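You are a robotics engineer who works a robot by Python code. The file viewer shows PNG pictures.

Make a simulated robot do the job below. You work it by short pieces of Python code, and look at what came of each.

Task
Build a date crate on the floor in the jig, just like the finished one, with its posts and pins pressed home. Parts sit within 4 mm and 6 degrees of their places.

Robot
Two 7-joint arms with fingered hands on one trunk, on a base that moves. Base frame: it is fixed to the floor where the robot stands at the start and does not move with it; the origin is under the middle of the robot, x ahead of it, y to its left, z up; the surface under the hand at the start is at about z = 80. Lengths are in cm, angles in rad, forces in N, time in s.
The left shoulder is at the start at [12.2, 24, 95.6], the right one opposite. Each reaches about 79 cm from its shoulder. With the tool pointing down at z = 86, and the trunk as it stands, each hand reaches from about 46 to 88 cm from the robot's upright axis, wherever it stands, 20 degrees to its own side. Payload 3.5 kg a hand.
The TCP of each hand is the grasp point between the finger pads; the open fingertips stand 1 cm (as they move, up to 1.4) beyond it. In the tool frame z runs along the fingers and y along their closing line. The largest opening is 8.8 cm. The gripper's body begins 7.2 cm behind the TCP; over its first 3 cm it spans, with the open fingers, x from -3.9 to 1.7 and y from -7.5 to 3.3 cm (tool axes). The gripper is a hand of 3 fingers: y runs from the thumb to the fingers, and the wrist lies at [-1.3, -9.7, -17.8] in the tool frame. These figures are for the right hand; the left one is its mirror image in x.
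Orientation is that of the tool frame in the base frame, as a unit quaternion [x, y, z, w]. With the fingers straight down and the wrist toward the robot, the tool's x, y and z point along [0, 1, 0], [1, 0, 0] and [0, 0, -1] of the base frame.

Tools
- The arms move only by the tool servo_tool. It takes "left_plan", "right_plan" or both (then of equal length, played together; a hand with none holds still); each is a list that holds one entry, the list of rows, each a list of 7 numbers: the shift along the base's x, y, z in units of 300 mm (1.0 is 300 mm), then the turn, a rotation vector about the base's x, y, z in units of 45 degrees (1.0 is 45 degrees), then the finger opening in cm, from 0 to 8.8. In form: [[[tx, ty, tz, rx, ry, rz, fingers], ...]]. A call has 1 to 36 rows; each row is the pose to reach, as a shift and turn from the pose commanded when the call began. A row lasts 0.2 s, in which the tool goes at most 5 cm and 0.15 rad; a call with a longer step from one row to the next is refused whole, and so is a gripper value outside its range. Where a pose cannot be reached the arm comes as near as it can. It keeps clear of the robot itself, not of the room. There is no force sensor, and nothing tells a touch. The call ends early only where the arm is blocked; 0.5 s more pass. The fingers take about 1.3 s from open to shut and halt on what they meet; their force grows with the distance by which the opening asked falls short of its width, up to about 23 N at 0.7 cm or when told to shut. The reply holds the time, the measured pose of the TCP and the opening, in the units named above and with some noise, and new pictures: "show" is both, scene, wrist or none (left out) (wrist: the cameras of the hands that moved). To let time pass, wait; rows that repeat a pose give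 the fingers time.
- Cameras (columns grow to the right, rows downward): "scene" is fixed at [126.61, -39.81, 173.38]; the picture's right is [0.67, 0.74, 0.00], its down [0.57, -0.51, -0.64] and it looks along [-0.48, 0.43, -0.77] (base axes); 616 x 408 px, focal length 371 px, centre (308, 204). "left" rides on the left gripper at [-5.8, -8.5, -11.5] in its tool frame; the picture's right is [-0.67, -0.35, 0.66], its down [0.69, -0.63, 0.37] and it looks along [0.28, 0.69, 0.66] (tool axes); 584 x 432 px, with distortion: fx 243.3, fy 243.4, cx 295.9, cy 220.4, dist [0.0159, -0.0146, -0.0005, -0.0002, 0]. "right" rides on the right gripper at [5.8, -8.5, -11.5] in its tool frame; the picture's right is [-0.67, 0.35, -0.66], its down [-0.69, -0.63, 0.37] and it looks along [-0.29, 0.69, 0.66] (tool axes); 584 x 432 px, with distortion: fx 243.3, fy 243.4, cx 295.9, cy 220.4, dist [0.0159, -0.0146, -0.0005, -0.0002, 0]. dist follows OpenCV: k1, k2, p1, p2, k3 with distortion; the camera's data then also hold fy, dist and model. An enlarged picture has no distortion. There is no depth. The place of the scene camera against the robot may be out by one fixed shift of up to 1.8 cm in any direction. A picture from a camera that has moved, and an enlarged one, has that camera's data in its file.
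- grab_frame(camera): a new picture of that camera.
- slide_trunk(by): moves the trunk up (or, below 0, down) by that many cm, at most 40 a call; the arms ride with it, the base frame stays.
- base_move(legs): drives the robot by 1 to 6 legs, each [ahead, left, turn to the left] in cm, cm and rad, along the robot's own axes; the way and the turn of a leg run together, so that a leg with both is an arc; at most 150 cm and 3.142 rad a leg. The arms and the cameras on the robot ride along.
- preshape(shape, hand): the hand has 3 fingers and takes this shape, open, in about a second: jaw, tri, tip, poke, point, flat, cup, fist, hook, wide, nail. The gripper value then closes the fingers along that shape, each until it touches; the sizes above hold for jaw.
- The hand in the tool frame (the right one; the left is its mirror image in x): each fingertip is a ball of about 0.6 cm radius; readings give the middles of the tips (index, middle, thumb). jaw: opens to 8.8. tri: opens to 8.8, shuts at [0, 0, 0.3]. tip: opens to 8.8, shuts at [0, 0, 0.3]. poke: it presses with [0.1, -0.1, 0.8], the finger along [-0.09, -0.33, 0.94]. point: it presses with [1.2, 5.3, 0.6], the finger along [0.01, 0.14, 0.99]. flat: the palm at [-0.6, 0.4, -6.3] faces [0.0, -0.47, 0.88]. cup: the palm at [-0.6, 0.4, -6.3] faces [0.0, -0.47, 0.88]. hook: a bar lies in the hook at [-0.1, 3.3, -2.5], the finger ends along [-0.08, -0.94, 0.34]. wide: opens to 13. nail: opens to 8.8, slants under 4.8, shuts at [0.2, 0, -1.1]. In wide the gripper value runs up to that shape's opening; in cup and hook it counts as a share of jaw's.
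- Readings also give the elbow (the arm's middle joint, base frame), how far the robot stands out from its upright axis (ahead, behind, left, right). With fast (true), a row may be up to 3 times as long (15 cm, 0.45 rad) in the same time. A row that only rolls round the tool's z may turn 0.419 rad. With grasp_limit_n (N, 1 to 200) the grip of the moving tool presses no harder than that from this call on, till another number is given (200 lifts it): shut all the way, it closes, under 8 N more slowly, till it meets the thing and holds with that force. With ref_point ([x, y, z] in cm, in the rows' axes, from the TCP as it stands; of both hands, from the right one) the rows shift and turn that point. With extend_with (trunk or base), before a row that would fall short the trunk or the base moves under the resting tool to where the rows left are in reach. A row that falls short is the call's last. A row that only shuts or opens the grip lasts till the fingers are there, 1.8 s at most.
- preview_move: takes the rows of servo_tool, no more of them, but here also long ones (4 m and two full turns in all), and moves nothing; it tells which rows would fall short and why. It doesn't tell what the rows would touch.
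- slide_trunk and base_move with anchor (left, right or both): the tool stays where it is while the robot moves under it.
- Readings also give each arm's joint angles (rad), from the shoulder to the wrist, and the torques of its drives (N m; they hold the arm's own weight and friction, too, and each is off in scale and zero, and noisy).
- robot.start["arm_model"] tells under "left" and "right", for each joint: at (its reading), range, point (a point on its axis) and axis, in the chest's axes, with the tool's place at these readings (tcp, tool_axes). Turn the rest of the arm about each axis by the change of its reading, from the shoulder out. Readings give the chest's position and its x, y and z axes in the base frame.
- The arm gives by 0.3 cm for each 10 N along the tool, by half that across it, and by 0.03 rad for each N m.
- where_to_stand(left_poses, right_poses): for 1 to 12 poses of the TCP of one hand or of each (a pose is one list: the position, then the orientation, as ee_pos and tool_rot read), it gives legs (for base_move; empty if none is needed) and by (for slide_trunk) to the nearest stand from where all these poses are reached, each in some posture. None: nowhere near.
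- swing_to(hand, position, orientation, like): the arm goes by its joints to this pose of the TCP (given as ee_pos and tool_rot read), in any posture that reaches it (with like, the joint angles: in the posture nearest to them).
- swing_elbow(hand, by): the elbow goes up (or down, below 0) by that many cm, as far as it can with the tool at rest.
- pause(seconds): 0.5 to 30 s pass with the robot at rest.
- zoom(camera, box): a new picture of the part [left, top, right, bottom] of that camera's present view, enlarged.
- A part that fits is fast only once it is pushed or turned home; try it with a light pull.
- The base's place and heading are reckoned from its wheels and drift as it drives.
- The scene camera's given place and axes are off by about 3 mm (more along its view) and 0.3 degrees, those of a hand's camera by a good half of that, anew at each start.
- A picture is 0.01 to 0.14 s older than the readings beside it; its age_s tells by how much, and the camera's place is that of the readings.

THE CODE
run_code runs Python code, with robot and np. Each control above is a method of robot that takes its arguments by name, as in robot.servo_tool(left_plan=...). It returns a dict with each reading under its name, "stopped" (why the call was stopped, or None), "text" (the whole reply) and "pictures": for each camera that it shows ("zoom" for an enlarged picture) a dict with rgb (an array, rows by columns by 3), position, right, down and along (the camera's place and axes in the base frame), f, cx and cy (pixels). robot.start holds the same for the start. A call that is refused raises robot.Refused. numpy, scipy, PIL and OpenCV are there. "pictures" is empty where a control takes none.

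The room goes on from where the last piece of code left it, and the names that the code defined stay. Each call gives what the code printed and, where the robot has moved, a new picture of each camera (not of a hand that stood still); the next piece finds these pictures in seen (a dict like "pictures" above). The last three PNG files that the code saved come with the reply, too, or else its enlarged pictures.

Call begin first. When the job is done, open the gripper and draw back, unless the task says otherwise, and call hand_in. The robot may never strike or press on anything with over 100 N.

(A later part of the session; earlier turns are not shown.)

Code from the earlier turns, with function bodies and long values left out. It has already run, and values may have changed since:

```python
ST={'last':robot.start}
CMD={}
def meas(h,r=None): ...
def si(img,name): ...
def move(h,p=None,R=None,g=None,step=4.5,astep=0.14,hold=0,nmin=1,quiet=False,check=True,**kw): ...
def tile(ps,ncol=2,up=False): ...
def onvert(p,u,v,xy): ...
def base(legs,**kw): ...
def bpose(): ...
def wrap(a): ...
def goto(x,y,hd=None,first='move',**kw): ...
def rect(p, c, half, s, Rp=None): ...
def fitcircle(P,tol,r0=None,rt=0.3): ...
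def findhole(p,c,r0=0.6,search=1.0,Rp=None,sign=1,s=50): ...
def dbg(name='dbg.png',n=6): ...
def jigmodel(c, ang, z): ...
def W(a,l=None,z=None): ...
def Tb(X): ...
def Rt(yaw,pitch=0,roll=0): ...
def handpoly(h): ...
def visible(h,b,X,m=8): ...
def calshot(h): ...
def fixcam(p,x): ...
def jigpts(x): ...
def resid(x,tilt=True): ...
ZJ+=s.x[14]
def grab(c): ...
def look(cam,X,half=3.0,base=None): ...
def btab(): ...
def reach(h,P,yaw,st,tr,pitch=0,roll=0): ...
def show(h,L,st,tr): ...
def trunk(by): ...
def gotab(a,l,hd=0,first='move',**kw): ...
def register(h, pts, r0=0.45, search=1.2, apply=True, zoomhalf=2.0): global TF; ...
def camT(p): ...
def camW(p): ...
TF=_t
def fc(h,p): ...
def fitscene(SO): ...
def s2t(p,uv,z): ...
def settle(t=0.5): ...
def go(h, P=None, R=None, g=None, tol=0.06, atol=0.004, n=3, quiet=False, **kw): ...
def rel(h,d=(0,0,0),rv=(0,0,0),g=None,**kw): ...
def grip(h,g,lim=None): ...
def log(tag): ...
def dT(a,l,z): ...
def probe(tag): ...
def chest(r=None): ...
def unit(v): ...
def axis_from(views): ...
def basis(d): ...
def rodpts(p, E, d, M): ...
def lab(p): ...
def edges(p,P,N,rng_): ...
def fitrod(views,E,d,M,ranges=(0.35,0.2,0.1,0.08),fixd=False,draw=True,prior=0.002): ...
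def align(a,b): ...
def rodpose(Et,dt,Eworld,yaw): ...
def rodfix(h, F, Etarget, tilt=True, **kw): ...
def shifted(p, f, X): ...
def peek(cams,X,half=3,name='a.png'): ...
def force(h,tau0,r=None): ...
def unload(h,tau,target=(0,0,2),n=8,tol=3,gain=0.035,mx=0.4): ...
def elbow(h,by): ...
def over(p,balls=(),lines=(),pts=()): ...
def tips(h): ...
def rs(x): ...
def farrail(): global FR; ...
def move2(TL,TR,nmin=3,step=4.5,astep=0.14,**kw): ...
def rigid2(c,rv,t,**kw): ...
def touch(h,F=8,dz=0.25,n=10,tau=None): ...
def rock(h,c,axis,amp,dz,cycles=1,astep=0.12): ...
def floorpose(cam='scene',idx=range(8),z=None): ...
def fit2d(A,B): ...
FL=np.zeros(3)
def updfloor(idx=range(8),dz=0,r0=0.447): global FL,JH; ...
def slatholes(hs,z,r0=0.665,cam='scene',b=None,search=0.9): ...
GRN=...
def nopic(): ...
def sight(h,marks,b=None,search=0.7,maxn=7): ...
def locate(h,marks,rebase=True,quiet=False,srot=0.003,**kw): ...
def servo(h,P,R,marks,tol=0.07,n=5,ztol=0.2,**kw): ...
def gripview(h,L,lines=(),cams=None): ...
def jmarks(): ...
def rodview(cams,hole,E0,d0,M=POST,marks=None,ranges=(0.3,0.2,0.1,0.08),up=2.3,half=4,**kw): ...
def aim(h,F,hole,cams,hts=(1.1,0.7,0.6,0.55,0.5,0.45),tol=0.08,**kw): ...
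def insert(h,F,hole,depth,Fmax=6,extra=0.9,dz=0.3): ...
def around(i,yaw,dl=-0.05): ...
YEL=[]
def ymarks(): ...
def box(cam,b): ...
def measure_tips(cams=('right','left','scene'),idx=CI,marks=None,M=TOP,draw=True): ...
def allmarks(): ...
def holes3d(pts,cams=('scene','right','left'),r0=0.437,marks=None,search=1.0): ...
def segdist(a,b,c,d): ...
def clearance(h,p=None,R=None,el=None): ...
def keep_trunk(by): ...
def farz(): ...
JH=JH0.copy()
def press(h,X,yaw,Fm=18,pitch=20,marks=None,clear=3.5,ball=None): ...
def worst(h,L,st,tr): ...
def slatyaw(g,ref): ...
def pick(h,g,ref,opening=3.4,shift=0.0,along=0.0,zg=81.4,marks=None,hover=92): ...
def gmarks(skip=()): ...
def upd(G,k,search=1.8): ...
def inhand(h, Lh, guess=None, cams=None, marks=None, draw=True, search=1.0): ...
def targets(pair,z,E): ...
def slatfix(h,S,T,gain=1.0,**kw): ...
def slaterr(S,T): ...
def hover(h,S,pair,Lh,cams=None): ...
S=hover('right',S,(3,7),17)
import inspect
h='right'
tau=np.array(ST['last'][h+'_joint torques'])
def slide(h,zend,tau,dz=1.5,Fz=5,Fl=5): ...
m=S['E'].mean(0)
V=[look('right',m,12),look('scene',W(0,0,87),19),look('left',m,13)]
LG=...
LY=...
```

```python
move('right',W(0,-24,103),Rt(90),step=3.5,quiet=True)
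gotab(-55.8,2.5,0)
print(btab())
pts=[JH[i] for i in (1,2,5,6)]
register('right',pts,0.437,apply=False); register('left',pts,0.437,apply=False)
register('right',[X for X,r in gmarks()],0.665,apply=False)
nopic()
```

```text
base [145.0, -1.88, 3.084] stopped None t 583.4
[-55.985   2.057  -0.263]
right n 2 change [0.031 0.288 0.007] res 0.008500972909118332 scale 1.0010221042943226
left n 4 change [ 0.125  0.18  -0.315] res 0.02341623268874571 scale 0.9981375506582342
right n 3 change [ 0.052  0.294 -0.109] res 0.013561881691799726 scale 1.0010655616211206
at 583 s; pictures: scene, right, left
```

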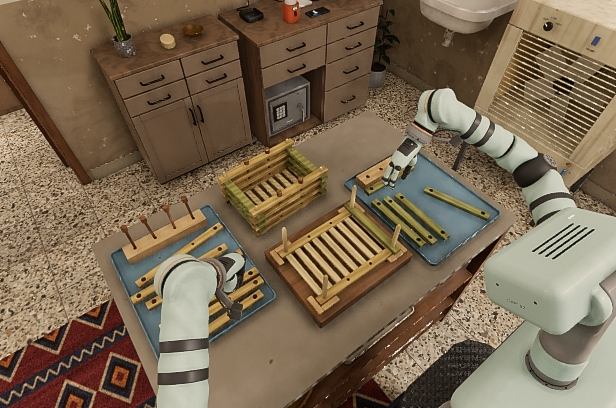

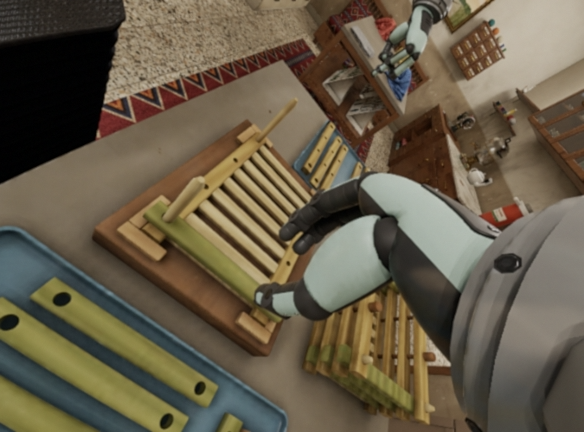

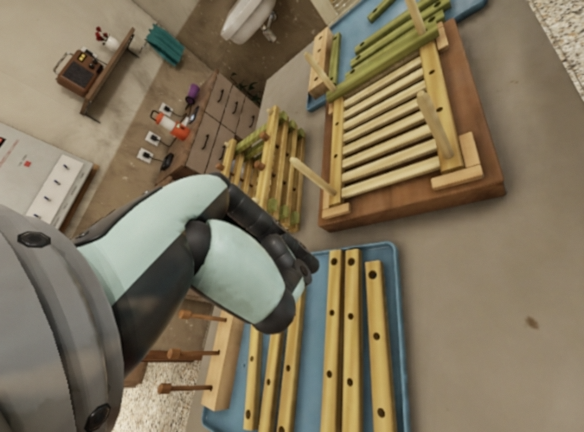

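```python
TF=TF+np.array([0.07,0.25,-0.1])
def marks_but(G,k):
    old=G[k]; G[k]=None; m=allmarks(); G[k]=old; return m
def around(h,G,k,ref,drag=0.0,opening=3.3,zg=81.3,zd=82.15,along=0.0,hoverz=92):
    # fingers down on both sides of slat k; drag>0 draws it toward the thumb's side first
    g=G[k]; mk=marks_but(G,k); yaw=slatyaw(g,ref); R=Rt(yaw); c=W(g.mean(0))+R.apply([along,0,0]); y=R.apply([0,1,0])
    move(h,[c[0],c[1],hoverz],R,g=opening,step=3.5,astep=0.12,quiet=True)
    move(h,[c[0],c[1],85],R,step=2,quiet=True); locate(h,mk,quiet=True)
    move(h,[c[0],c[1],83.5],R,step=0.7,quiet=True)
    L=servo(h,[c[0],c[1],83.2],R,mk,tol=0.15,ztol=0.4,n=3,quiet=True)
    tau=np.array(ST['last'][h+'_joint torques'])
    move(h,[c[0],c[1],zd],R,step=0.4,quiet=True); print('at drag height',force(h,tau),ST['last'][h+'_fingertips'])
    if drag:
        s=np.sign(drag)*(opening-2.3)/2
        rel(h,-y*(drag+s),step=0.3,quiet=True); print('dragged',force(h,tau)); rel(h,y*s,step=0.3,quiet=True); upd(G,k,search=2.6)
        g=G[k]; yaw=slatyaw(g,ref); R=Rt(yaw); c=W(g.mean(0))+R.apply([along,0,0]); locate(h,mk,quiet=True)
    move(h,[c[0],c[1],zg],R,step=0.3,quiet=True,nmin=3); L=locate(h,mk,quiet=True)
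    upd(G,k); c=W(G[k].mean(0))+R.apply([along,0,0]); off=R.inv().apply(L['p']-[c[0],c[1],zg])
    print('yaw %.1f'%yaw,'off(tool)',off,'F',force(h,tau),'elbow',Tb(ST['last'][h+'_elbow']),ST['last'][h+'_fingertips'])
    return L,tau,off
L,tau,off=around('right',GRN,3,90,drag=1.3)
gripview('right',L); nopic()
```

```text
at drag height [ 0.361 -0.967  1.977] [[0.74, 2.27, 0.24], [-0.7, 2.24, 0.27], [0.01, -2.36, 0.31]]
dragged [ 1.026 -0.608 -0.868]
slat 3 [  5.248 -31.713  81.75  -11.766 -31.852  81.75 ] [np.float64(1.0), np.float64(1.0)] 17.014493361983497
slat 3 [  5.246 -31.712  81.75  -11.765 -31.852  81.75 ] [np.float64(1.0), np.float64(1.0)] 17.012064446052445
yaw 90.5 off(tool) [ 0.11  -0.024 -0.05 ] F [3.466 0.972 1.112] elbow [-30.293 -46.227  99.39 ] [[0.74, 2.27, 0.24], [-0.81, 2.27, 0.36], [0.01, -2.36, 0.31]]
at 592 s; pictures: scene, right, a.png
```

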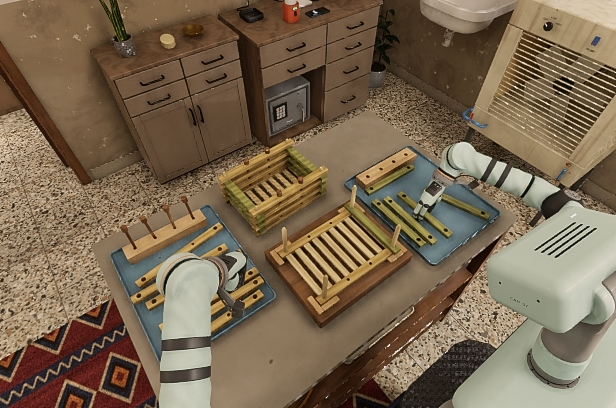

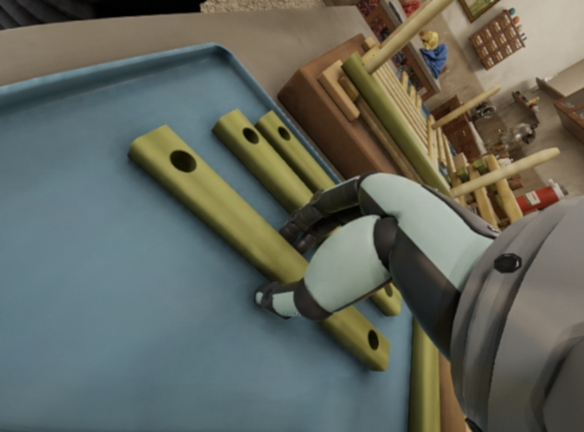

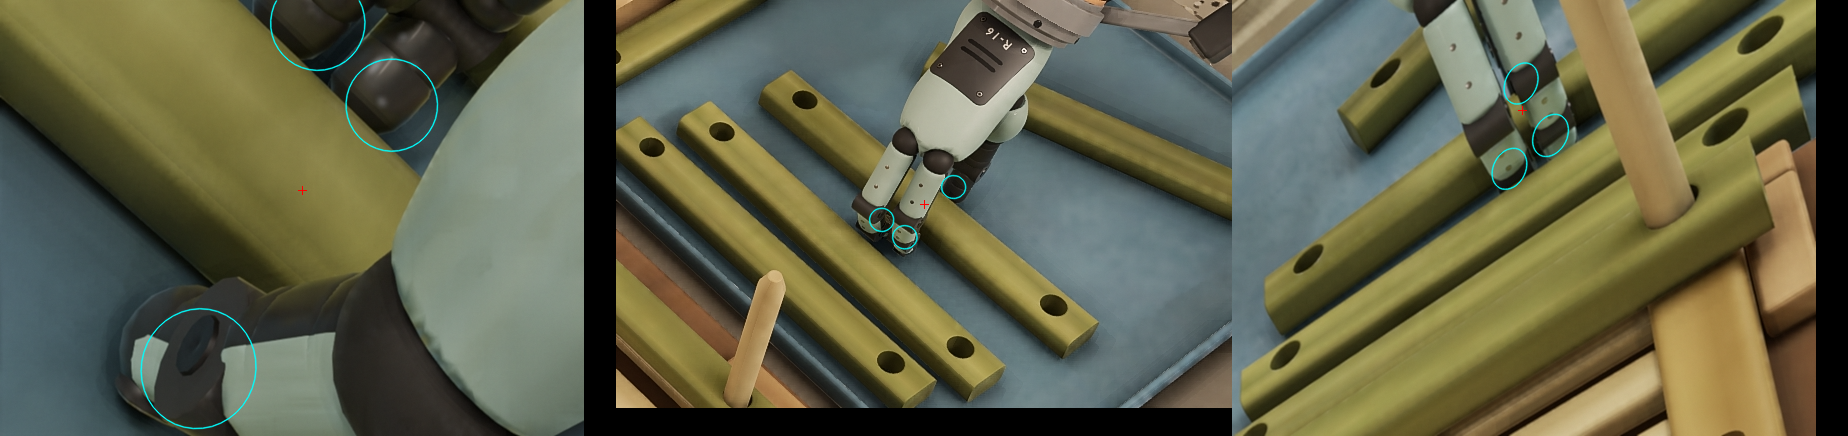

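```python
h='right'
grip(h,0,10); GRN[3]=None
rel(h,(0,0,2),step=0.7,quiet=True); rel(h,(0,0,18),step=3,quiet=True); print(ST['last'][h+'_grip_width'])
move(h,W(0.25,12.04,101),Rt(90.5),step=3.5,quiet=True); print(clearance(h),ST['last'][h+'_joint angles'],Tb(ST['last'][h+'_elbow']))
S=inhand(h,17.0)
S=hover(h,S,(0,4),17.0); print(clearance(h))
V=[look('right',S['E'][0],3),look('right',S['E'][1],3),look('scene',S['E'].mean(0)-[0,0,3],13),look('left',S['E'].mean(0)-[0,0,3],13)]
si(tile(V,2),'a.png'); nopic()
```

```text
right grip 1.99 [[0.79, 1.61, 0.42], [-0.81, 1.57, 0.36], [0.01, -1.9, 0.27]]
1.83
{'fore': np.float64(10.7), 'hand': np.float64(10.2), 'cam': np.float64(14.9)} [1.834, 0.346, -0.901, 1.018, 2.192, -1.625, -0.042] [-15.345 -17.285 110.09 ]
obs [(0, 'right'), (0, 'left'), (1, 'right'), (1, 'scene'), (1, 'left')] res 0.9 tool [ 8.456  0.003 -0.507 -8.544 -0.17  -0.552] table [ -8.176  12.235 101.366] [  8.824  12.07  101.31 ]
obs [(0, 'right'), (0, 'scene'), (0, 'left'), (1, 'right'), (1, 'scene'), (1, 'left')] res 1.2 tool [ 8.13  -0.146 -0.349 -8.869  0.043 -0.375] table [-8.269 11.843 99.328] [ 8.724 12.358 99.366]
  err [ 0.083 -0.118  0.073  0.076  0.241  0.111]
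obs [(0, 'right'), (0, 'scene'), (0, 'left'), (1, 'right'), (1, 'scene'), (1, 'left')] res 1.0 tool [ 8.432 -0.172 -0.432 -8.567  0.008 -0.465] table [-8.29  11.861 98.601] [ 8.707 12.16  98.62 ]
  err [ 0.061 -0.1    0.046  0.059  0.043  0.064]
{'fore': np.float64(8.8), 'hand': np.float64(8.0), 'cam': np.float64(12.5)}
at 601 s; pictures: scene, right, dbg.png, a.png
```

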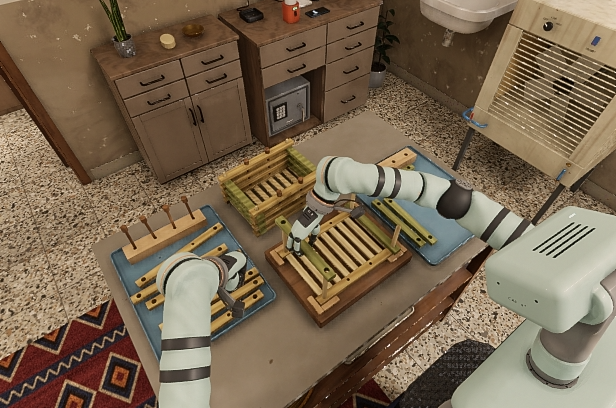

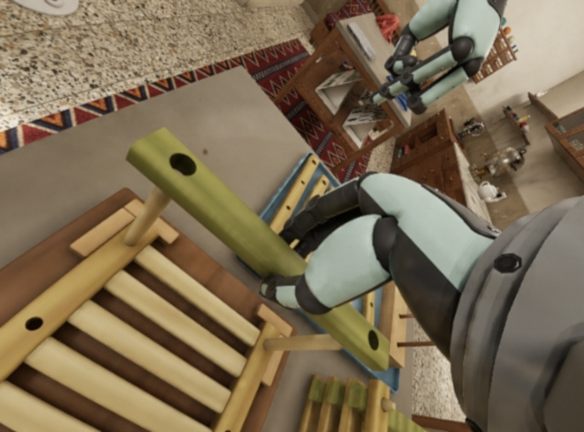

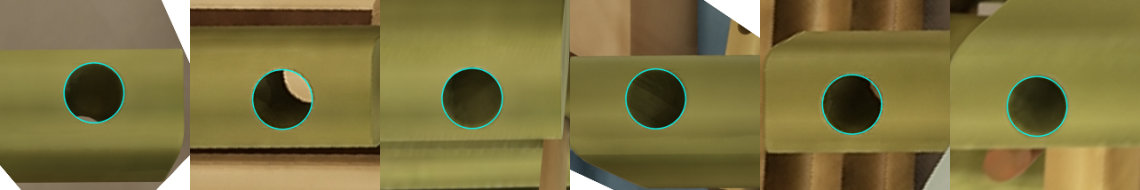

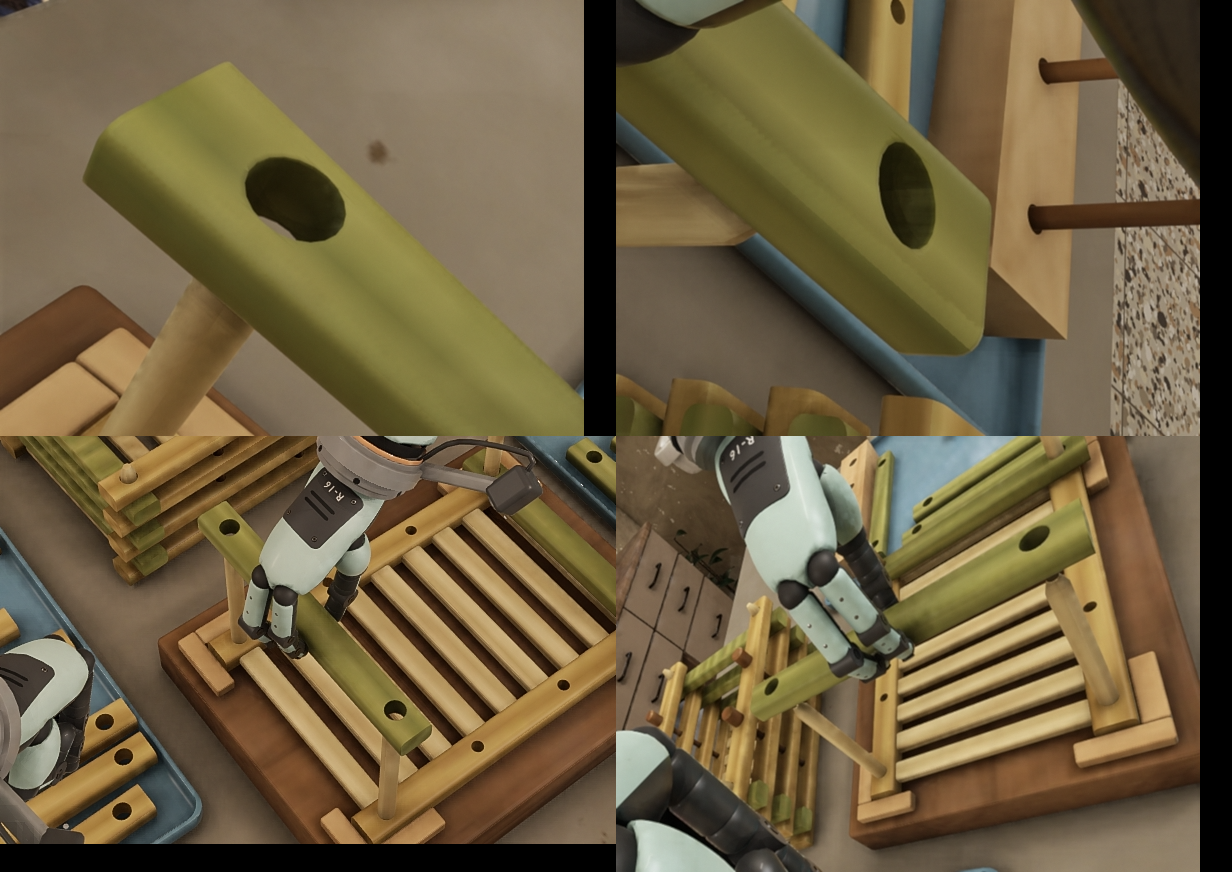

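```python
def slide(h,zend,tau,dz=1.5,Fz=5,Fl=6,cl=1.5):
    while CMD[h]['p'][2]>zend+0.01:
        d=min(dz,CMD[h]['p'][2]-zend)
        rel(h,(0,0,-d),step=0.5 if dz>0.6 else 0.25,quiet=True,check=False); Fo=force(h,tau); c=min(clearance(h).values()); print('  ',round(CMD[h]['p'][2],2),Tb(meas(h)[0]),Fo,ST['last'][h+'_grip_width'],c)
        if Fo[2]>Fz or np.hypot(*Fo[:2])>Fl or c<cl: return False
    return True
def slatview(h,S,drop):
    o='left' if h=='right' else 'right'; d=np.array([0,0,drop]); m=S['E'].mean(0)-d
    V=[look(h,S['E'][0]-d,4),look(h,S['E'][1]-d,4),look('scene',m,16),look(o,m,15)]
    si(tile(V,2),'a.png'); nopic()
tau=np.array(ST['last'][h+'_joint torques']); z0=CMD[h]['p'][2]; dzs=S['E'][:,2].mean()-z0
ok=slide(h,z0-3,tau,dz=0.5,Fz=4,Fl=4)
if ok: ok=slide(h,ZJ+1.6-dzs+0.6,tau)
print(ok); slatview(h,S,z0-CMD[h]['p'][2])
```

```text
97.66 [-0.292 12.323 97.67 ] [-0.597 -0.194  0.468] 1.83 7.7
   97.16 [-0.148 12.241 97.11 ] [-0.242 -0.08  -0.28 ] 1.83 7.2
   96.66 [-0.167 12.23  96.76 ] [-0.285 -0.343  0.373] 1.83 7.0
   96.16 [-0.222 12.126 96.17 ] [0.751 1.751 0.599] 1.83 6.6
   95.66 [-0.216 12.207 95.62 ] [0.213 0.116 1.001] 1.83 6.2
   95.16 [-0.247 12.225 95.21 ] [0.512 0.278 0.823] 1.83 5.9
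   93.66 [-0.187 12.048 93.54 ] [ 0.488 -0.69   0.157] 1.83 4.9
   92.16 [-0.215 12.197 92.21 ] [-0.19  -1.231  0.294] 1.83 4.1
   90.66 [-0.232 12.326 90.6  ] [ 0.466 -1.13   0.71 ] 1.83 3.5
   89.16 [-0.128 12.252 89.07 ] [ 0.72  -1.59   1.192] 1.83 2.7
   87.66 [-0.023 12.157 87.67 ] [ 2.223  0.08  -0.038] 1.88 1.7
   87.14 [-0.103 12.153 87.07 ] [ 1.127 -1.054  1.813] 1.85 1.2
False
at 612 s; pictures: scene, right, a.png
```

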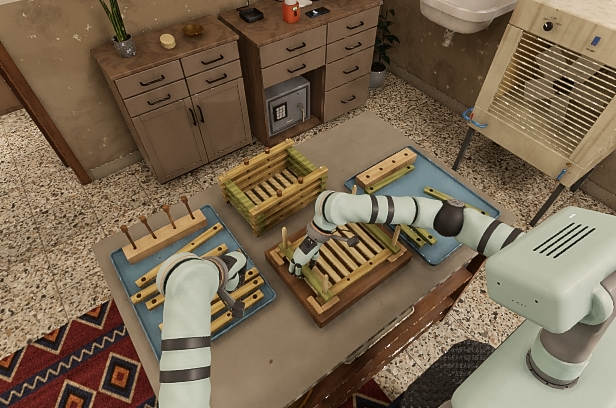

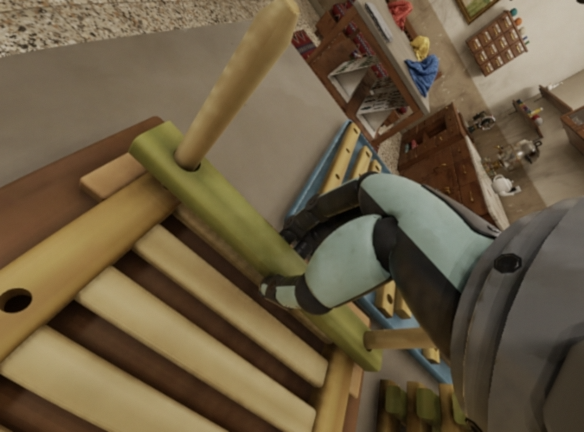

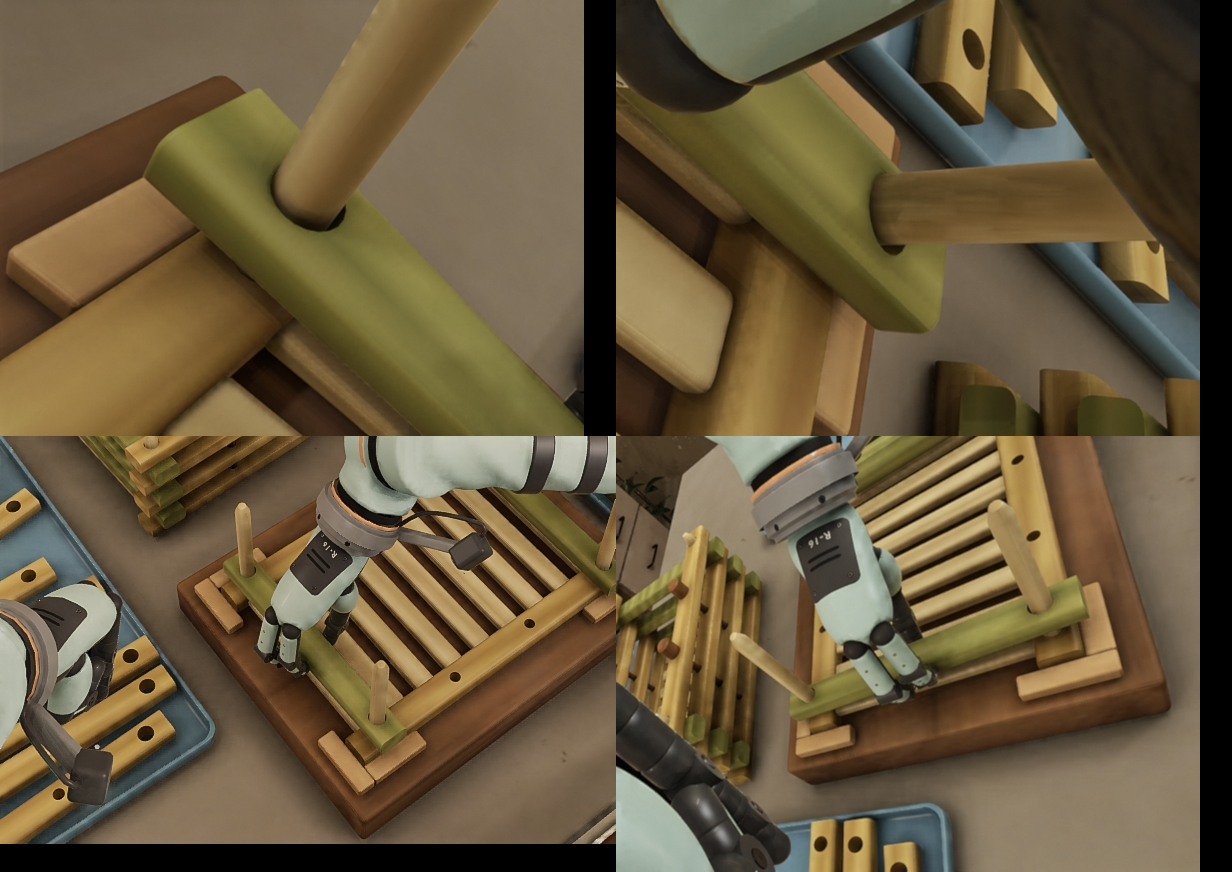

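```python
slide(h,86.8,tau,dz=0.35,Fz=4,cl=0.5)
grip(h,3.4)
rel(h,(0,0,2.5),step=0.8,quiet=True); print(force(h,tau))
rel(h,(0,0,12),step=3,quiet=True)
move(h,W(-2,-25,104),Rt(60),step=3.5,quiet=True)
updfloor([1,2,5,6],0,0.437)
for k in range(6): upd(YEL,k)
V=[look('scene',W(0,0,87),19),look('left',W(0,0,87),19),look('right',W(0,0,87),19)]
si(tile(V,3),'a.png'); nopic()
```

```text
86.8 [-0.172 12.139 86.81 ] [ 2.3   -0.072  0.506] 1.85 0.8
right grip 3.2 [[0.8, 2.12, 0.35], [-0.83, 2.28, 0.44], [-0.06, -2.38, 0.28]]
[ 0.361 -1.788  1.435]
floor [ 0.246 -0.015  0.584] n 4 res 0.004
slat 0 [26.134 47.204 81.75  30.036 23.521 81.75 ] [np.float64(1.0), np.float64(1.0)] 24.00211533764788
slat 1 [22.188 49.937 81.75  22.54  25.942 81.75 ] [np.float64(1.0), np.float64(1.0)] 23.99694998117213
slat 2 [18.349 47.381 81.75  18.363 23.38  81.75 ] [np.float64(1.0), np.float64(0.52)] 24.0016744589817
slat 3 [10.529 46.861 81.75  10.556 22.852 81.75 ] [np.float64(0.49), np.float64(1.0)] 24.009279106236207
slat 4 [ 7.3   47.2   81.75   7.365 23.199 81.75 ] [np.float64(0.47), np.float64(1.0)] 24.001437328685732
slat 5 [ 2.846 49.439 81.75   3.858 25.457 81.75 ] [np.float64(0.47), np.float64(1.0)] 24.003357056648646
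at 620 s; pictures: scene, right, a.png
```

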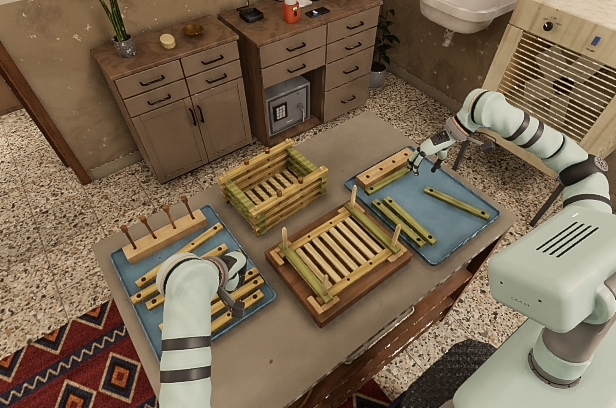

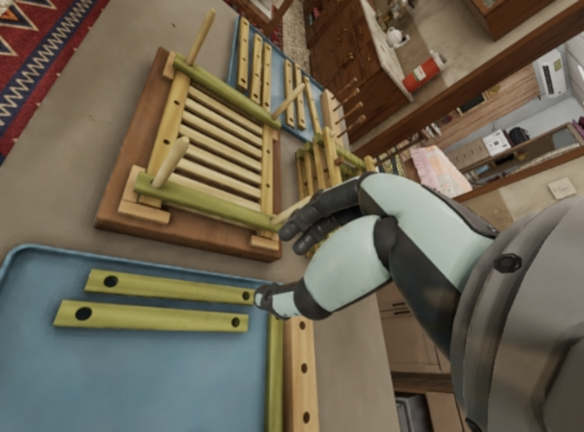

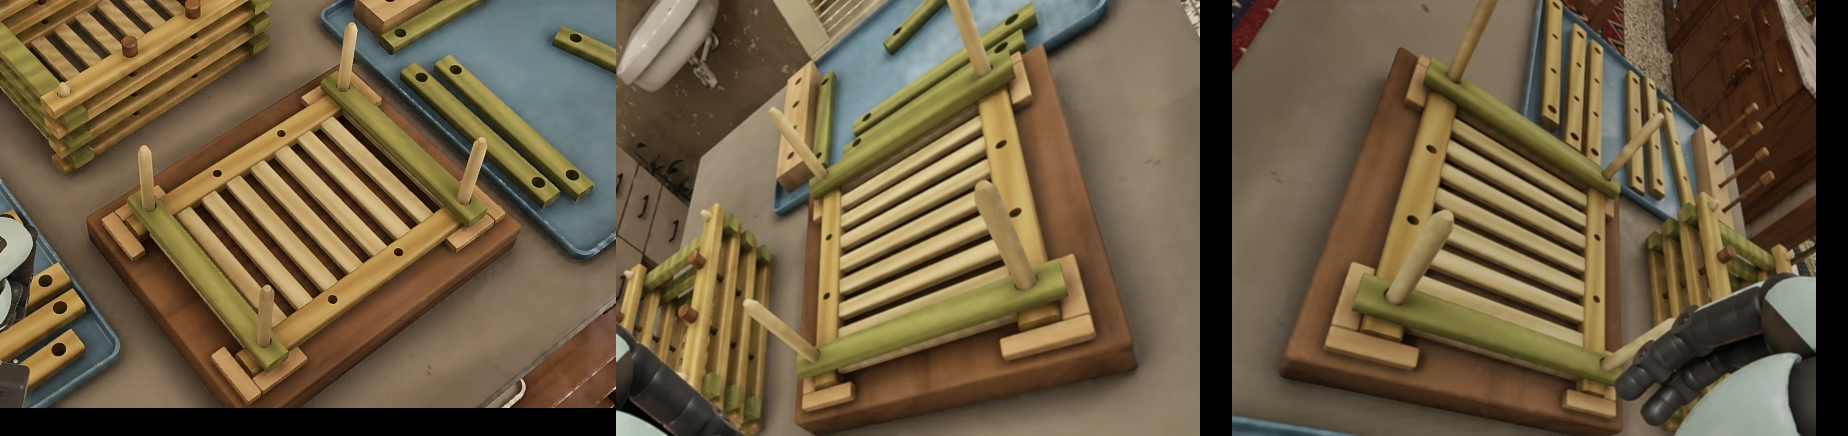

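```python
r=robot.preshape(shape='tri',hand='left'); ST['last']=r; CMD['left']['g']=8.8
move('left',W(-6,10,104),Rt(-25),g=3.3,step=3.5,quiet=True); print(ST['last']['left_joint angles'],Tb(ST['last']['left_elbow']))
for k in range(6): upd(YEL,k)
nopic()
```

```text
[1.749, 1.143, -0.962, 2.079, 1.878, -1.665, 1.449] [-22.057  44.15  114.32 ]
slat 0 [26.137 47.204 81.75  30.031 23.522 81.75 ] [np.float64(1.0), np.float64(1.0)] 23.999845529311685
slat 1 [22.185 49.936 81.75  22.541 25.943 81.75 ] [np.float64(1.0), np.float64(1.0)] 23.995914159425112
slat 2 [18.283 47.332 81.75  18.297 23.336 81.75 ] [np.float64(1.0), np.float64(1.0)] 23.99560661245031
slat 3 [10.477 46.814 81.75  10.493 22.819 81.75 ] [np.float64(1.0), np.float64(1.0)] 23.994889604005664
slat 4 [ 7.24  47.156 81.75   7.294 23.158 81.75 ] [np.float64(1.0), np.float64(1.0)] 23.998272614252734
slat 5 [ 2.846 49.439 81.75   3.858 25.457 81.75 ] [np.float64(1.0), np.float64(0.72)] 24.003357056648646
at 623 s; pictures: scene, left
```

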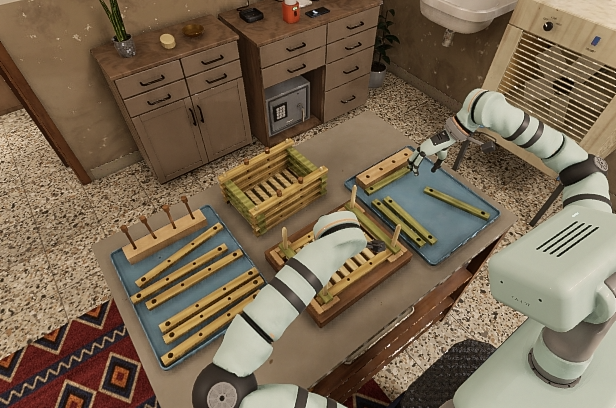

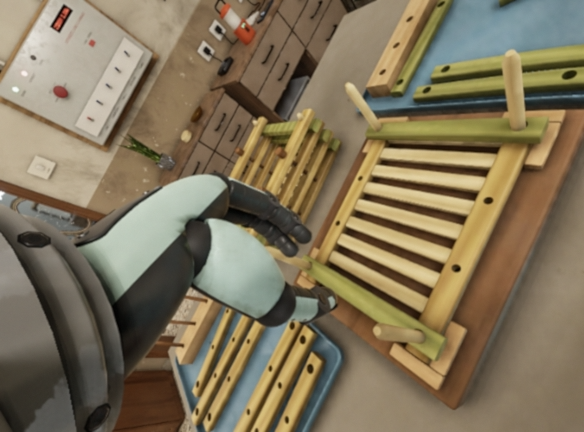

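```python
YEL[5]=YEL[5]+[-0.06,-0.045,0]
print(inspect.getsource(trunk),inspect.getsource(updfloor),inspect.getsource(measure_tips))
move('left',W(5,33,104),Rt(0),step=3.5,quiet=True)
move('right',W(-2,-25,108),step=3.5,quiet=True)
trunk(-5)
L,tau,off=around('left',YEL,2,0,drag=1.3)
gripview('left',L); nopic()
```

```text
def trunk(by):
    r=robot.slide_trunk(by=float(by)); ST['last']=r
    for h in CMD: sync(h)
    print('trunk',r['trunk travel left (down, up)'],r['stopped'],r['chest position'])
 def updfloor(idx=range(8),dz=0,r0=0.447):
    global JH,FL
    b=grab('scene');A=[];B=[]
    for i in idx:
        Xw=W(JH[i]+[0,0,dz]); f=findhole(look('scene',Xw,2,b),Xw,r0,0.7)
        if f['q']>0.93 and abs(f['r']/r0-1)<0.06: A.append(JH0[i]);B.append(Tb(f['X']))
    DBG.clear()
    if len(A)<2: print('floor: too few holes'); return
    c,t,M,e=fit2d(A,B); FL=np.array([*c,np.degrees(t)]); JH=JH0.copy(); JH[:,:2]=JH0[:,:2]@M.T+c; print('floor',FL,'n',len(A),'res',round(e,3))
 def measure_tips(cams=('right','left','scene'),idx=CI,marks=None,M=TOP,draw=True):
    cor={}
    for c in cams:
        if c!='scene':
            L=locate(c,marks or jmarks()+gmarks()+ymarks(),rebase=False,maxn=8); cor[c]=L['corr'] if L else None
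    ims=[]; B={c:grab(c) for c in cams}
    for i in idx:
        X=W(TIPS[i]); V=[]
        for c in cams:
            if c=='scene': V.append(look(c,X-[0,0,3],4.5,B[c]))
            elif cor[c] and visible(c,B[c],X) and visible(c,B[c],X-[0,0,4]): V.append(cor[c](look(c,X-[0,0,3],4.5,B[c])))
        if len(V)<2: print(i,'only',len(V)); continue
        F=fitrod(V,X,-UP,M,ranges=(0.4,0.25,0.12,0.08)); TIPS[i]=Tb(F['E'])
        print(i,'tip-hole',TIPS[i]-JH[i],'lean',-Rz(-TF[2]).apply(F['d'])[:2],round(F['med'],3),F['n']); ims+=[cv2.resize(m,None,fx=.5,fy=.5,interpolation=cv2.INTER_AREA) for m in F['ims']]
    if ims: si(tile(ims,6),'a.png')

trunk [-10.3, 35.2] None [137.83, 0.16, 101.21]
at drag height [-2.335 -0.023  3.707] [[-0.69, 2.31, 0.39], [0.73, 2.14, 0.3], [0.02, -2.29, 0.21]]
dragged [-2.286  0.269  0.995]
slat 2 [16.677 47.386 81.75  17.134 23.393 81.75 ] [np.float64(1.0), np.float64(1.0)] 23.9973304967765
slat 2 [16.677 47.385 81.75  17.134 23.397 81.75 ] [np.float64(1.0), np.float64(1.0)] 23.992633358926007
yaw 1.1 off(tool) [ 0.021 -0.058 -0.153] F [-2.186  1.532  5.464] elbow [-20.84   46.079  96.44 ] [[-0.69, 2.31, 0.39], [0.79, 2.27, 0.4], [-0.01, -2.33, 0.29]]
at 638 s; pictures: scene, right, left, a.png
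```

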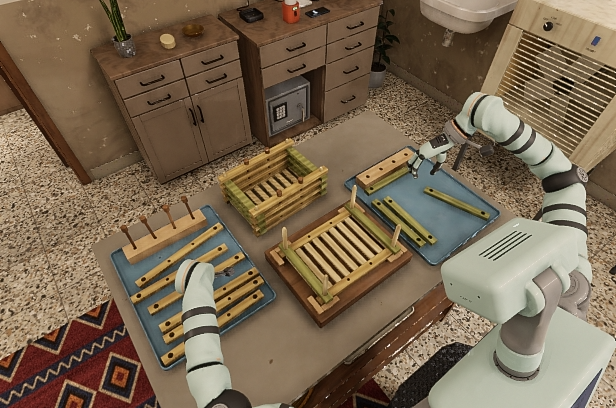

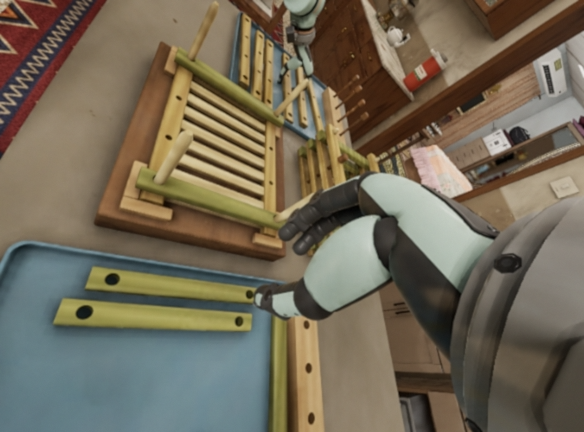

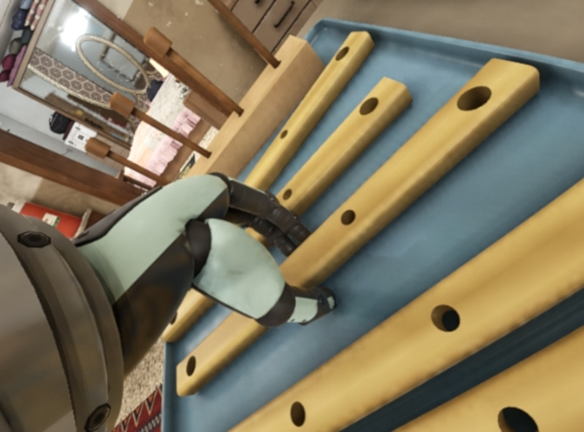

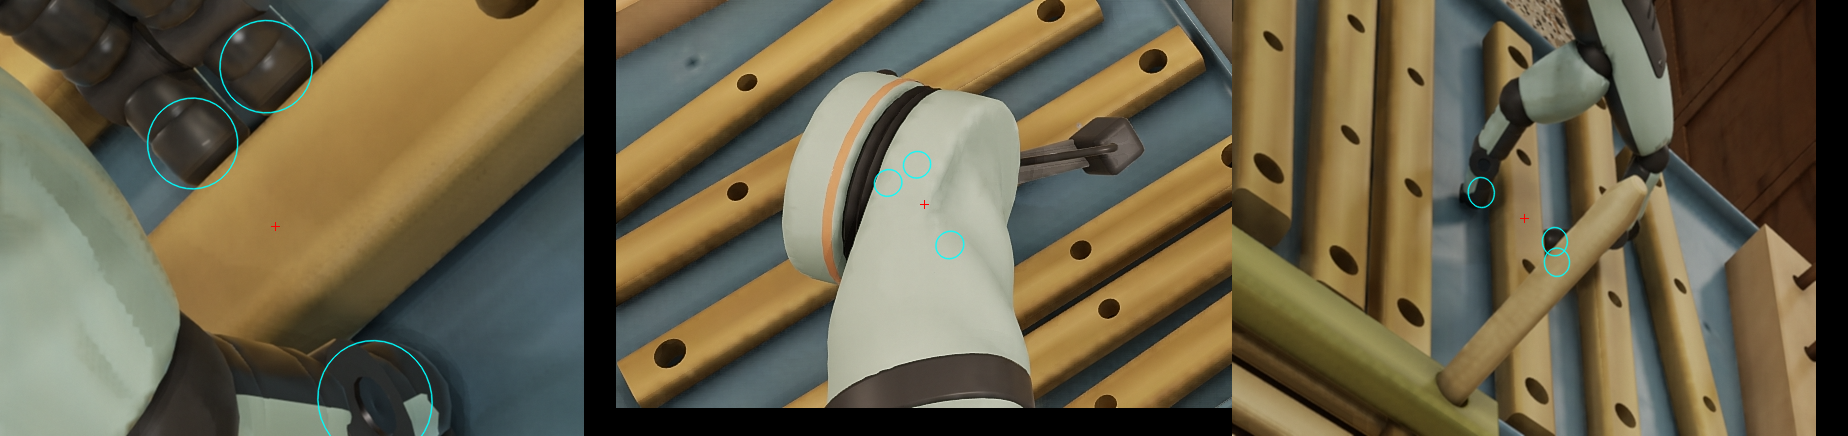

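```python
h='left'
grip(h,0,10); YEL[2]=None
rel(h,(0,0,2),step=0.7,quiet=True); rel(h,(0,0,18),step=3,quiet=True); print(ST['last'][h+'_grip_width'])
move('right',W(-2,-27,104),step=3.5,quiet=True)
move(h,W(8.75,0,101),Rt(0.6),step=3.5,quiet=True); print(clearance(h),ST['last'][h+'_joint angles'],Tb(ST['last'][h+'_elbow']))
S=inhand(h,24.0)
S=hover(h,S,(4,7),24.0); print(clearance(h))
slatview(h,S,0)
```

```text
left grip 2.09 [[-0.84, 1.59, 0.38], [0.7, 1.63, 0.29], [0.08, -1.79, 0.3]]
1.81
{'fore': np.float64(12.2), 'hand': np.float64(12.0), 'cam': np.float64(15.4)} [2.033, 0.614, -1.056, 1.337, 1.745, -1.957, 1.761] [-13.466  27.745 109.17 ]
obs [(0, 'left'), (0, 'scene'), (0, 'right'), (1, 'left'), (1, 'right')] res 1.1 tool [ 12.106   0.051  -0.36  -11.885  -0.575  -0.134] table [  8.808  11.964 101.048] [  8.504 -12.033 100.893]
obs [(0, 'left'), (0, 'scene'), (0, 'right'), (1, 'left'), (1, 'right')] res 0.9 tool [ 12.048  -0.17   -0.313 -11.946  -0.686  -0.105] table [ 8.695 12.095 99.29 ] [  8.813 -11.905  99.357]
  err [ 0.072  0.024  0.035 -0.055  0.023  0.102]
obs [(0, 'left'), (0, 'scene'), (0, 'right'), (1, 'left'), (1, 'right')] res 1.0 tool [ 11.872   0.055  -0.203 -12.12   -0.553  -0.013] table [ 8.557 12.06  98.527] [  8.877 -11.937  98.52 ]
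  err [-0.067 -0.011 -0.028  0.008 -0.01  -0.035]
{'fore': np.float64(10.4), 'hand': np.float64(10.1), 'cam': np.float64(13.3)}
at 647 s; pictures: scene, right, left, dbg.png, a.png
```

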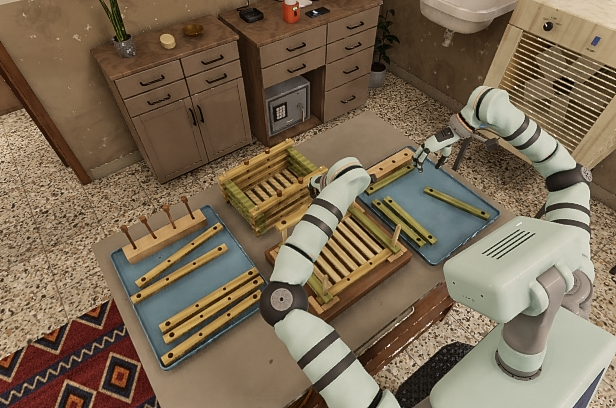

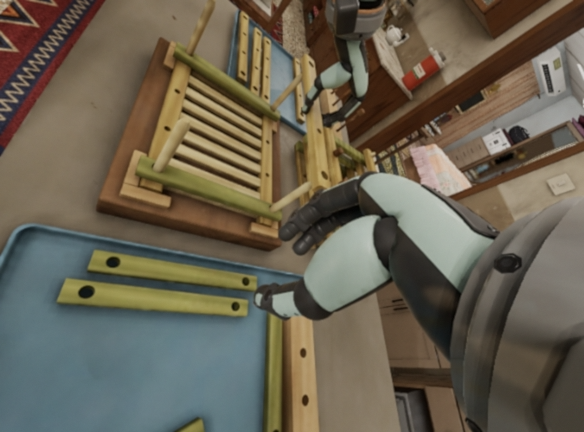

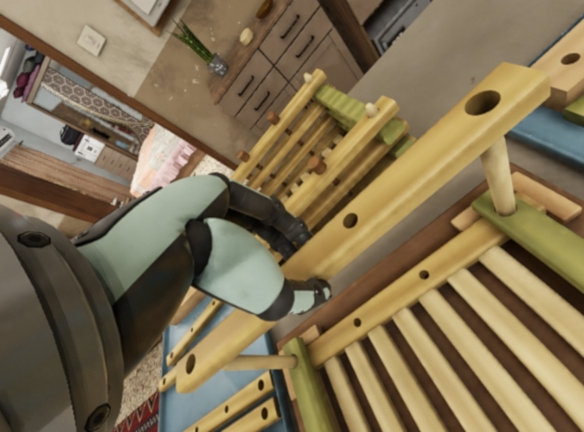

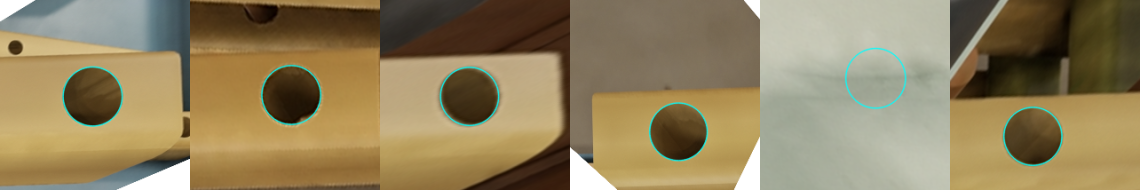

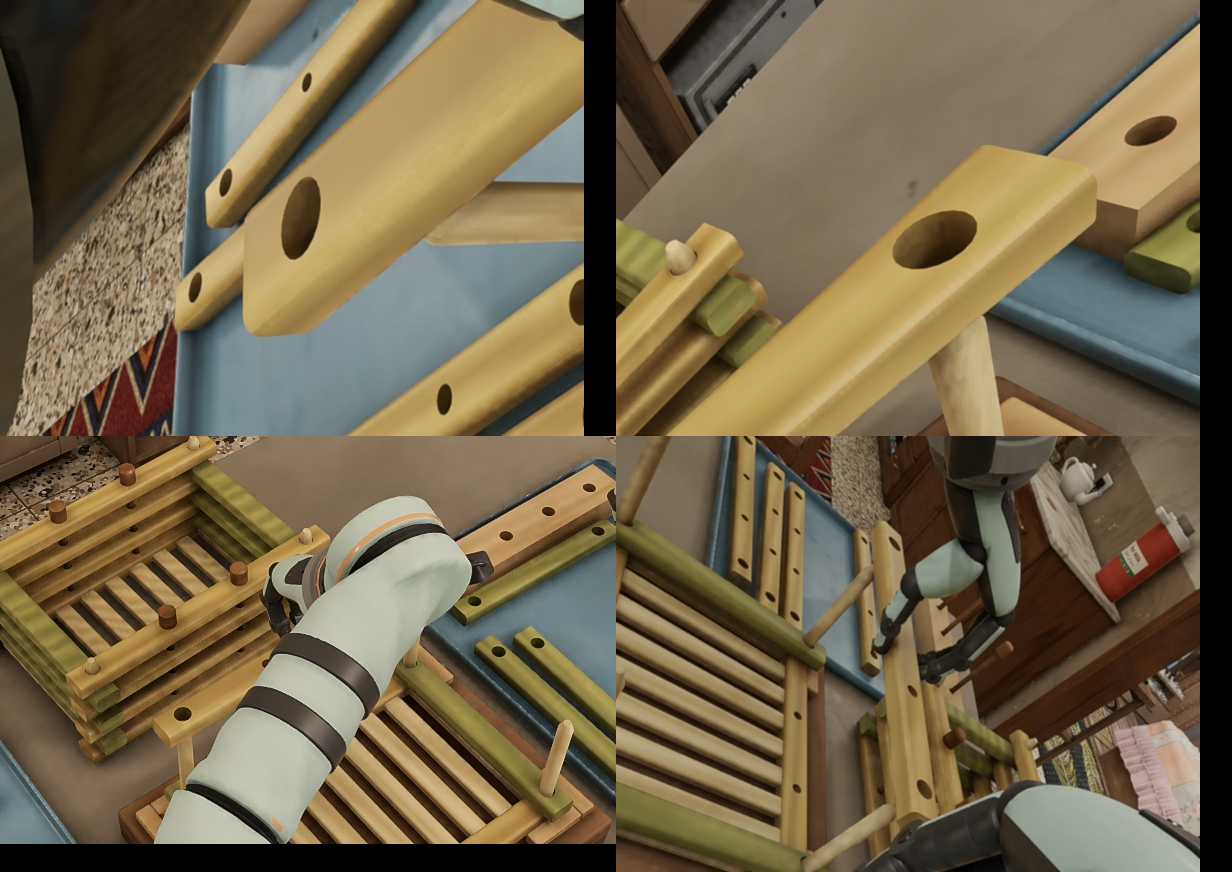

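```python
def lay(h,S,ztop,Fl=6):
    tau=np.array(ST['last'][h+'_joint torques']); z0=CMD[h]['p'][2]; dzs=S['E'][:,2].mean()-z0
    ok=slide(h,z0-3,tau,dz=0.5,Fz=4,Fl=4)
    if ok: ok=slide(h,ztop-dzs+0.2,tau,Fl=Fl,cl=0.8)
    print('ok',ok,'slat top',CMD[h]['p'][2]+dzs); slatview(h,S,z0-CMD[h]['p'][2]); return ok,tau
ok,tau=lay(h,S,ZJ+3.2)
```

```text
97.92 [ 8.954  0.221 97.59 ] [ 2.117 -2.159 -0.913] 1.8 9.7
   97.42 [ 8.953  0.231 97.1  ] [ 1.785 -1.226 -0.84 ] 1.8 9.4
   96.92 [ 8.851  0.265 96.66 ] [ 2.433 -2.349 -0.724] 1.8 9.1
   96.42 [ 8.883  0.237 96.06 ] [ 0.229 -0.02  -0.183] 1.8 8.7
   95.92 [ 8.975  0.192 95.51 ] [ 0.33   0.263 -0.788] 1.8 8.4
   95.42 [ 8.882  0.257 95.27 ] [ 2.531 -2.137 -1.145] 1.8 8.3
   93.92 [ 8.943  0.23  93.68 ] [ 1.693 -0.602 -1.013] 1.8 7.4
   92.42 [ 9.019  0.134 92.16 ] [ 2.15  -0.894 -1.096] 1.8 6.2
   90.92 [ 8.96   0.291 90.75 ] [ 2.817 -2.036 -1.53 ] 1.8 5.4
   89.42 [ 8.993  0.243 89.23 ] [ 1.203 -0.799 -0.564] 1.8 4.1
   88.68 [ 8.931  0.28  88.54 ] [ 1.943 -0.273 -0.627] 1.8 3.6
ok True slat top 88.78508459170831
at 656 s; pictures: scene, left, a.png
```

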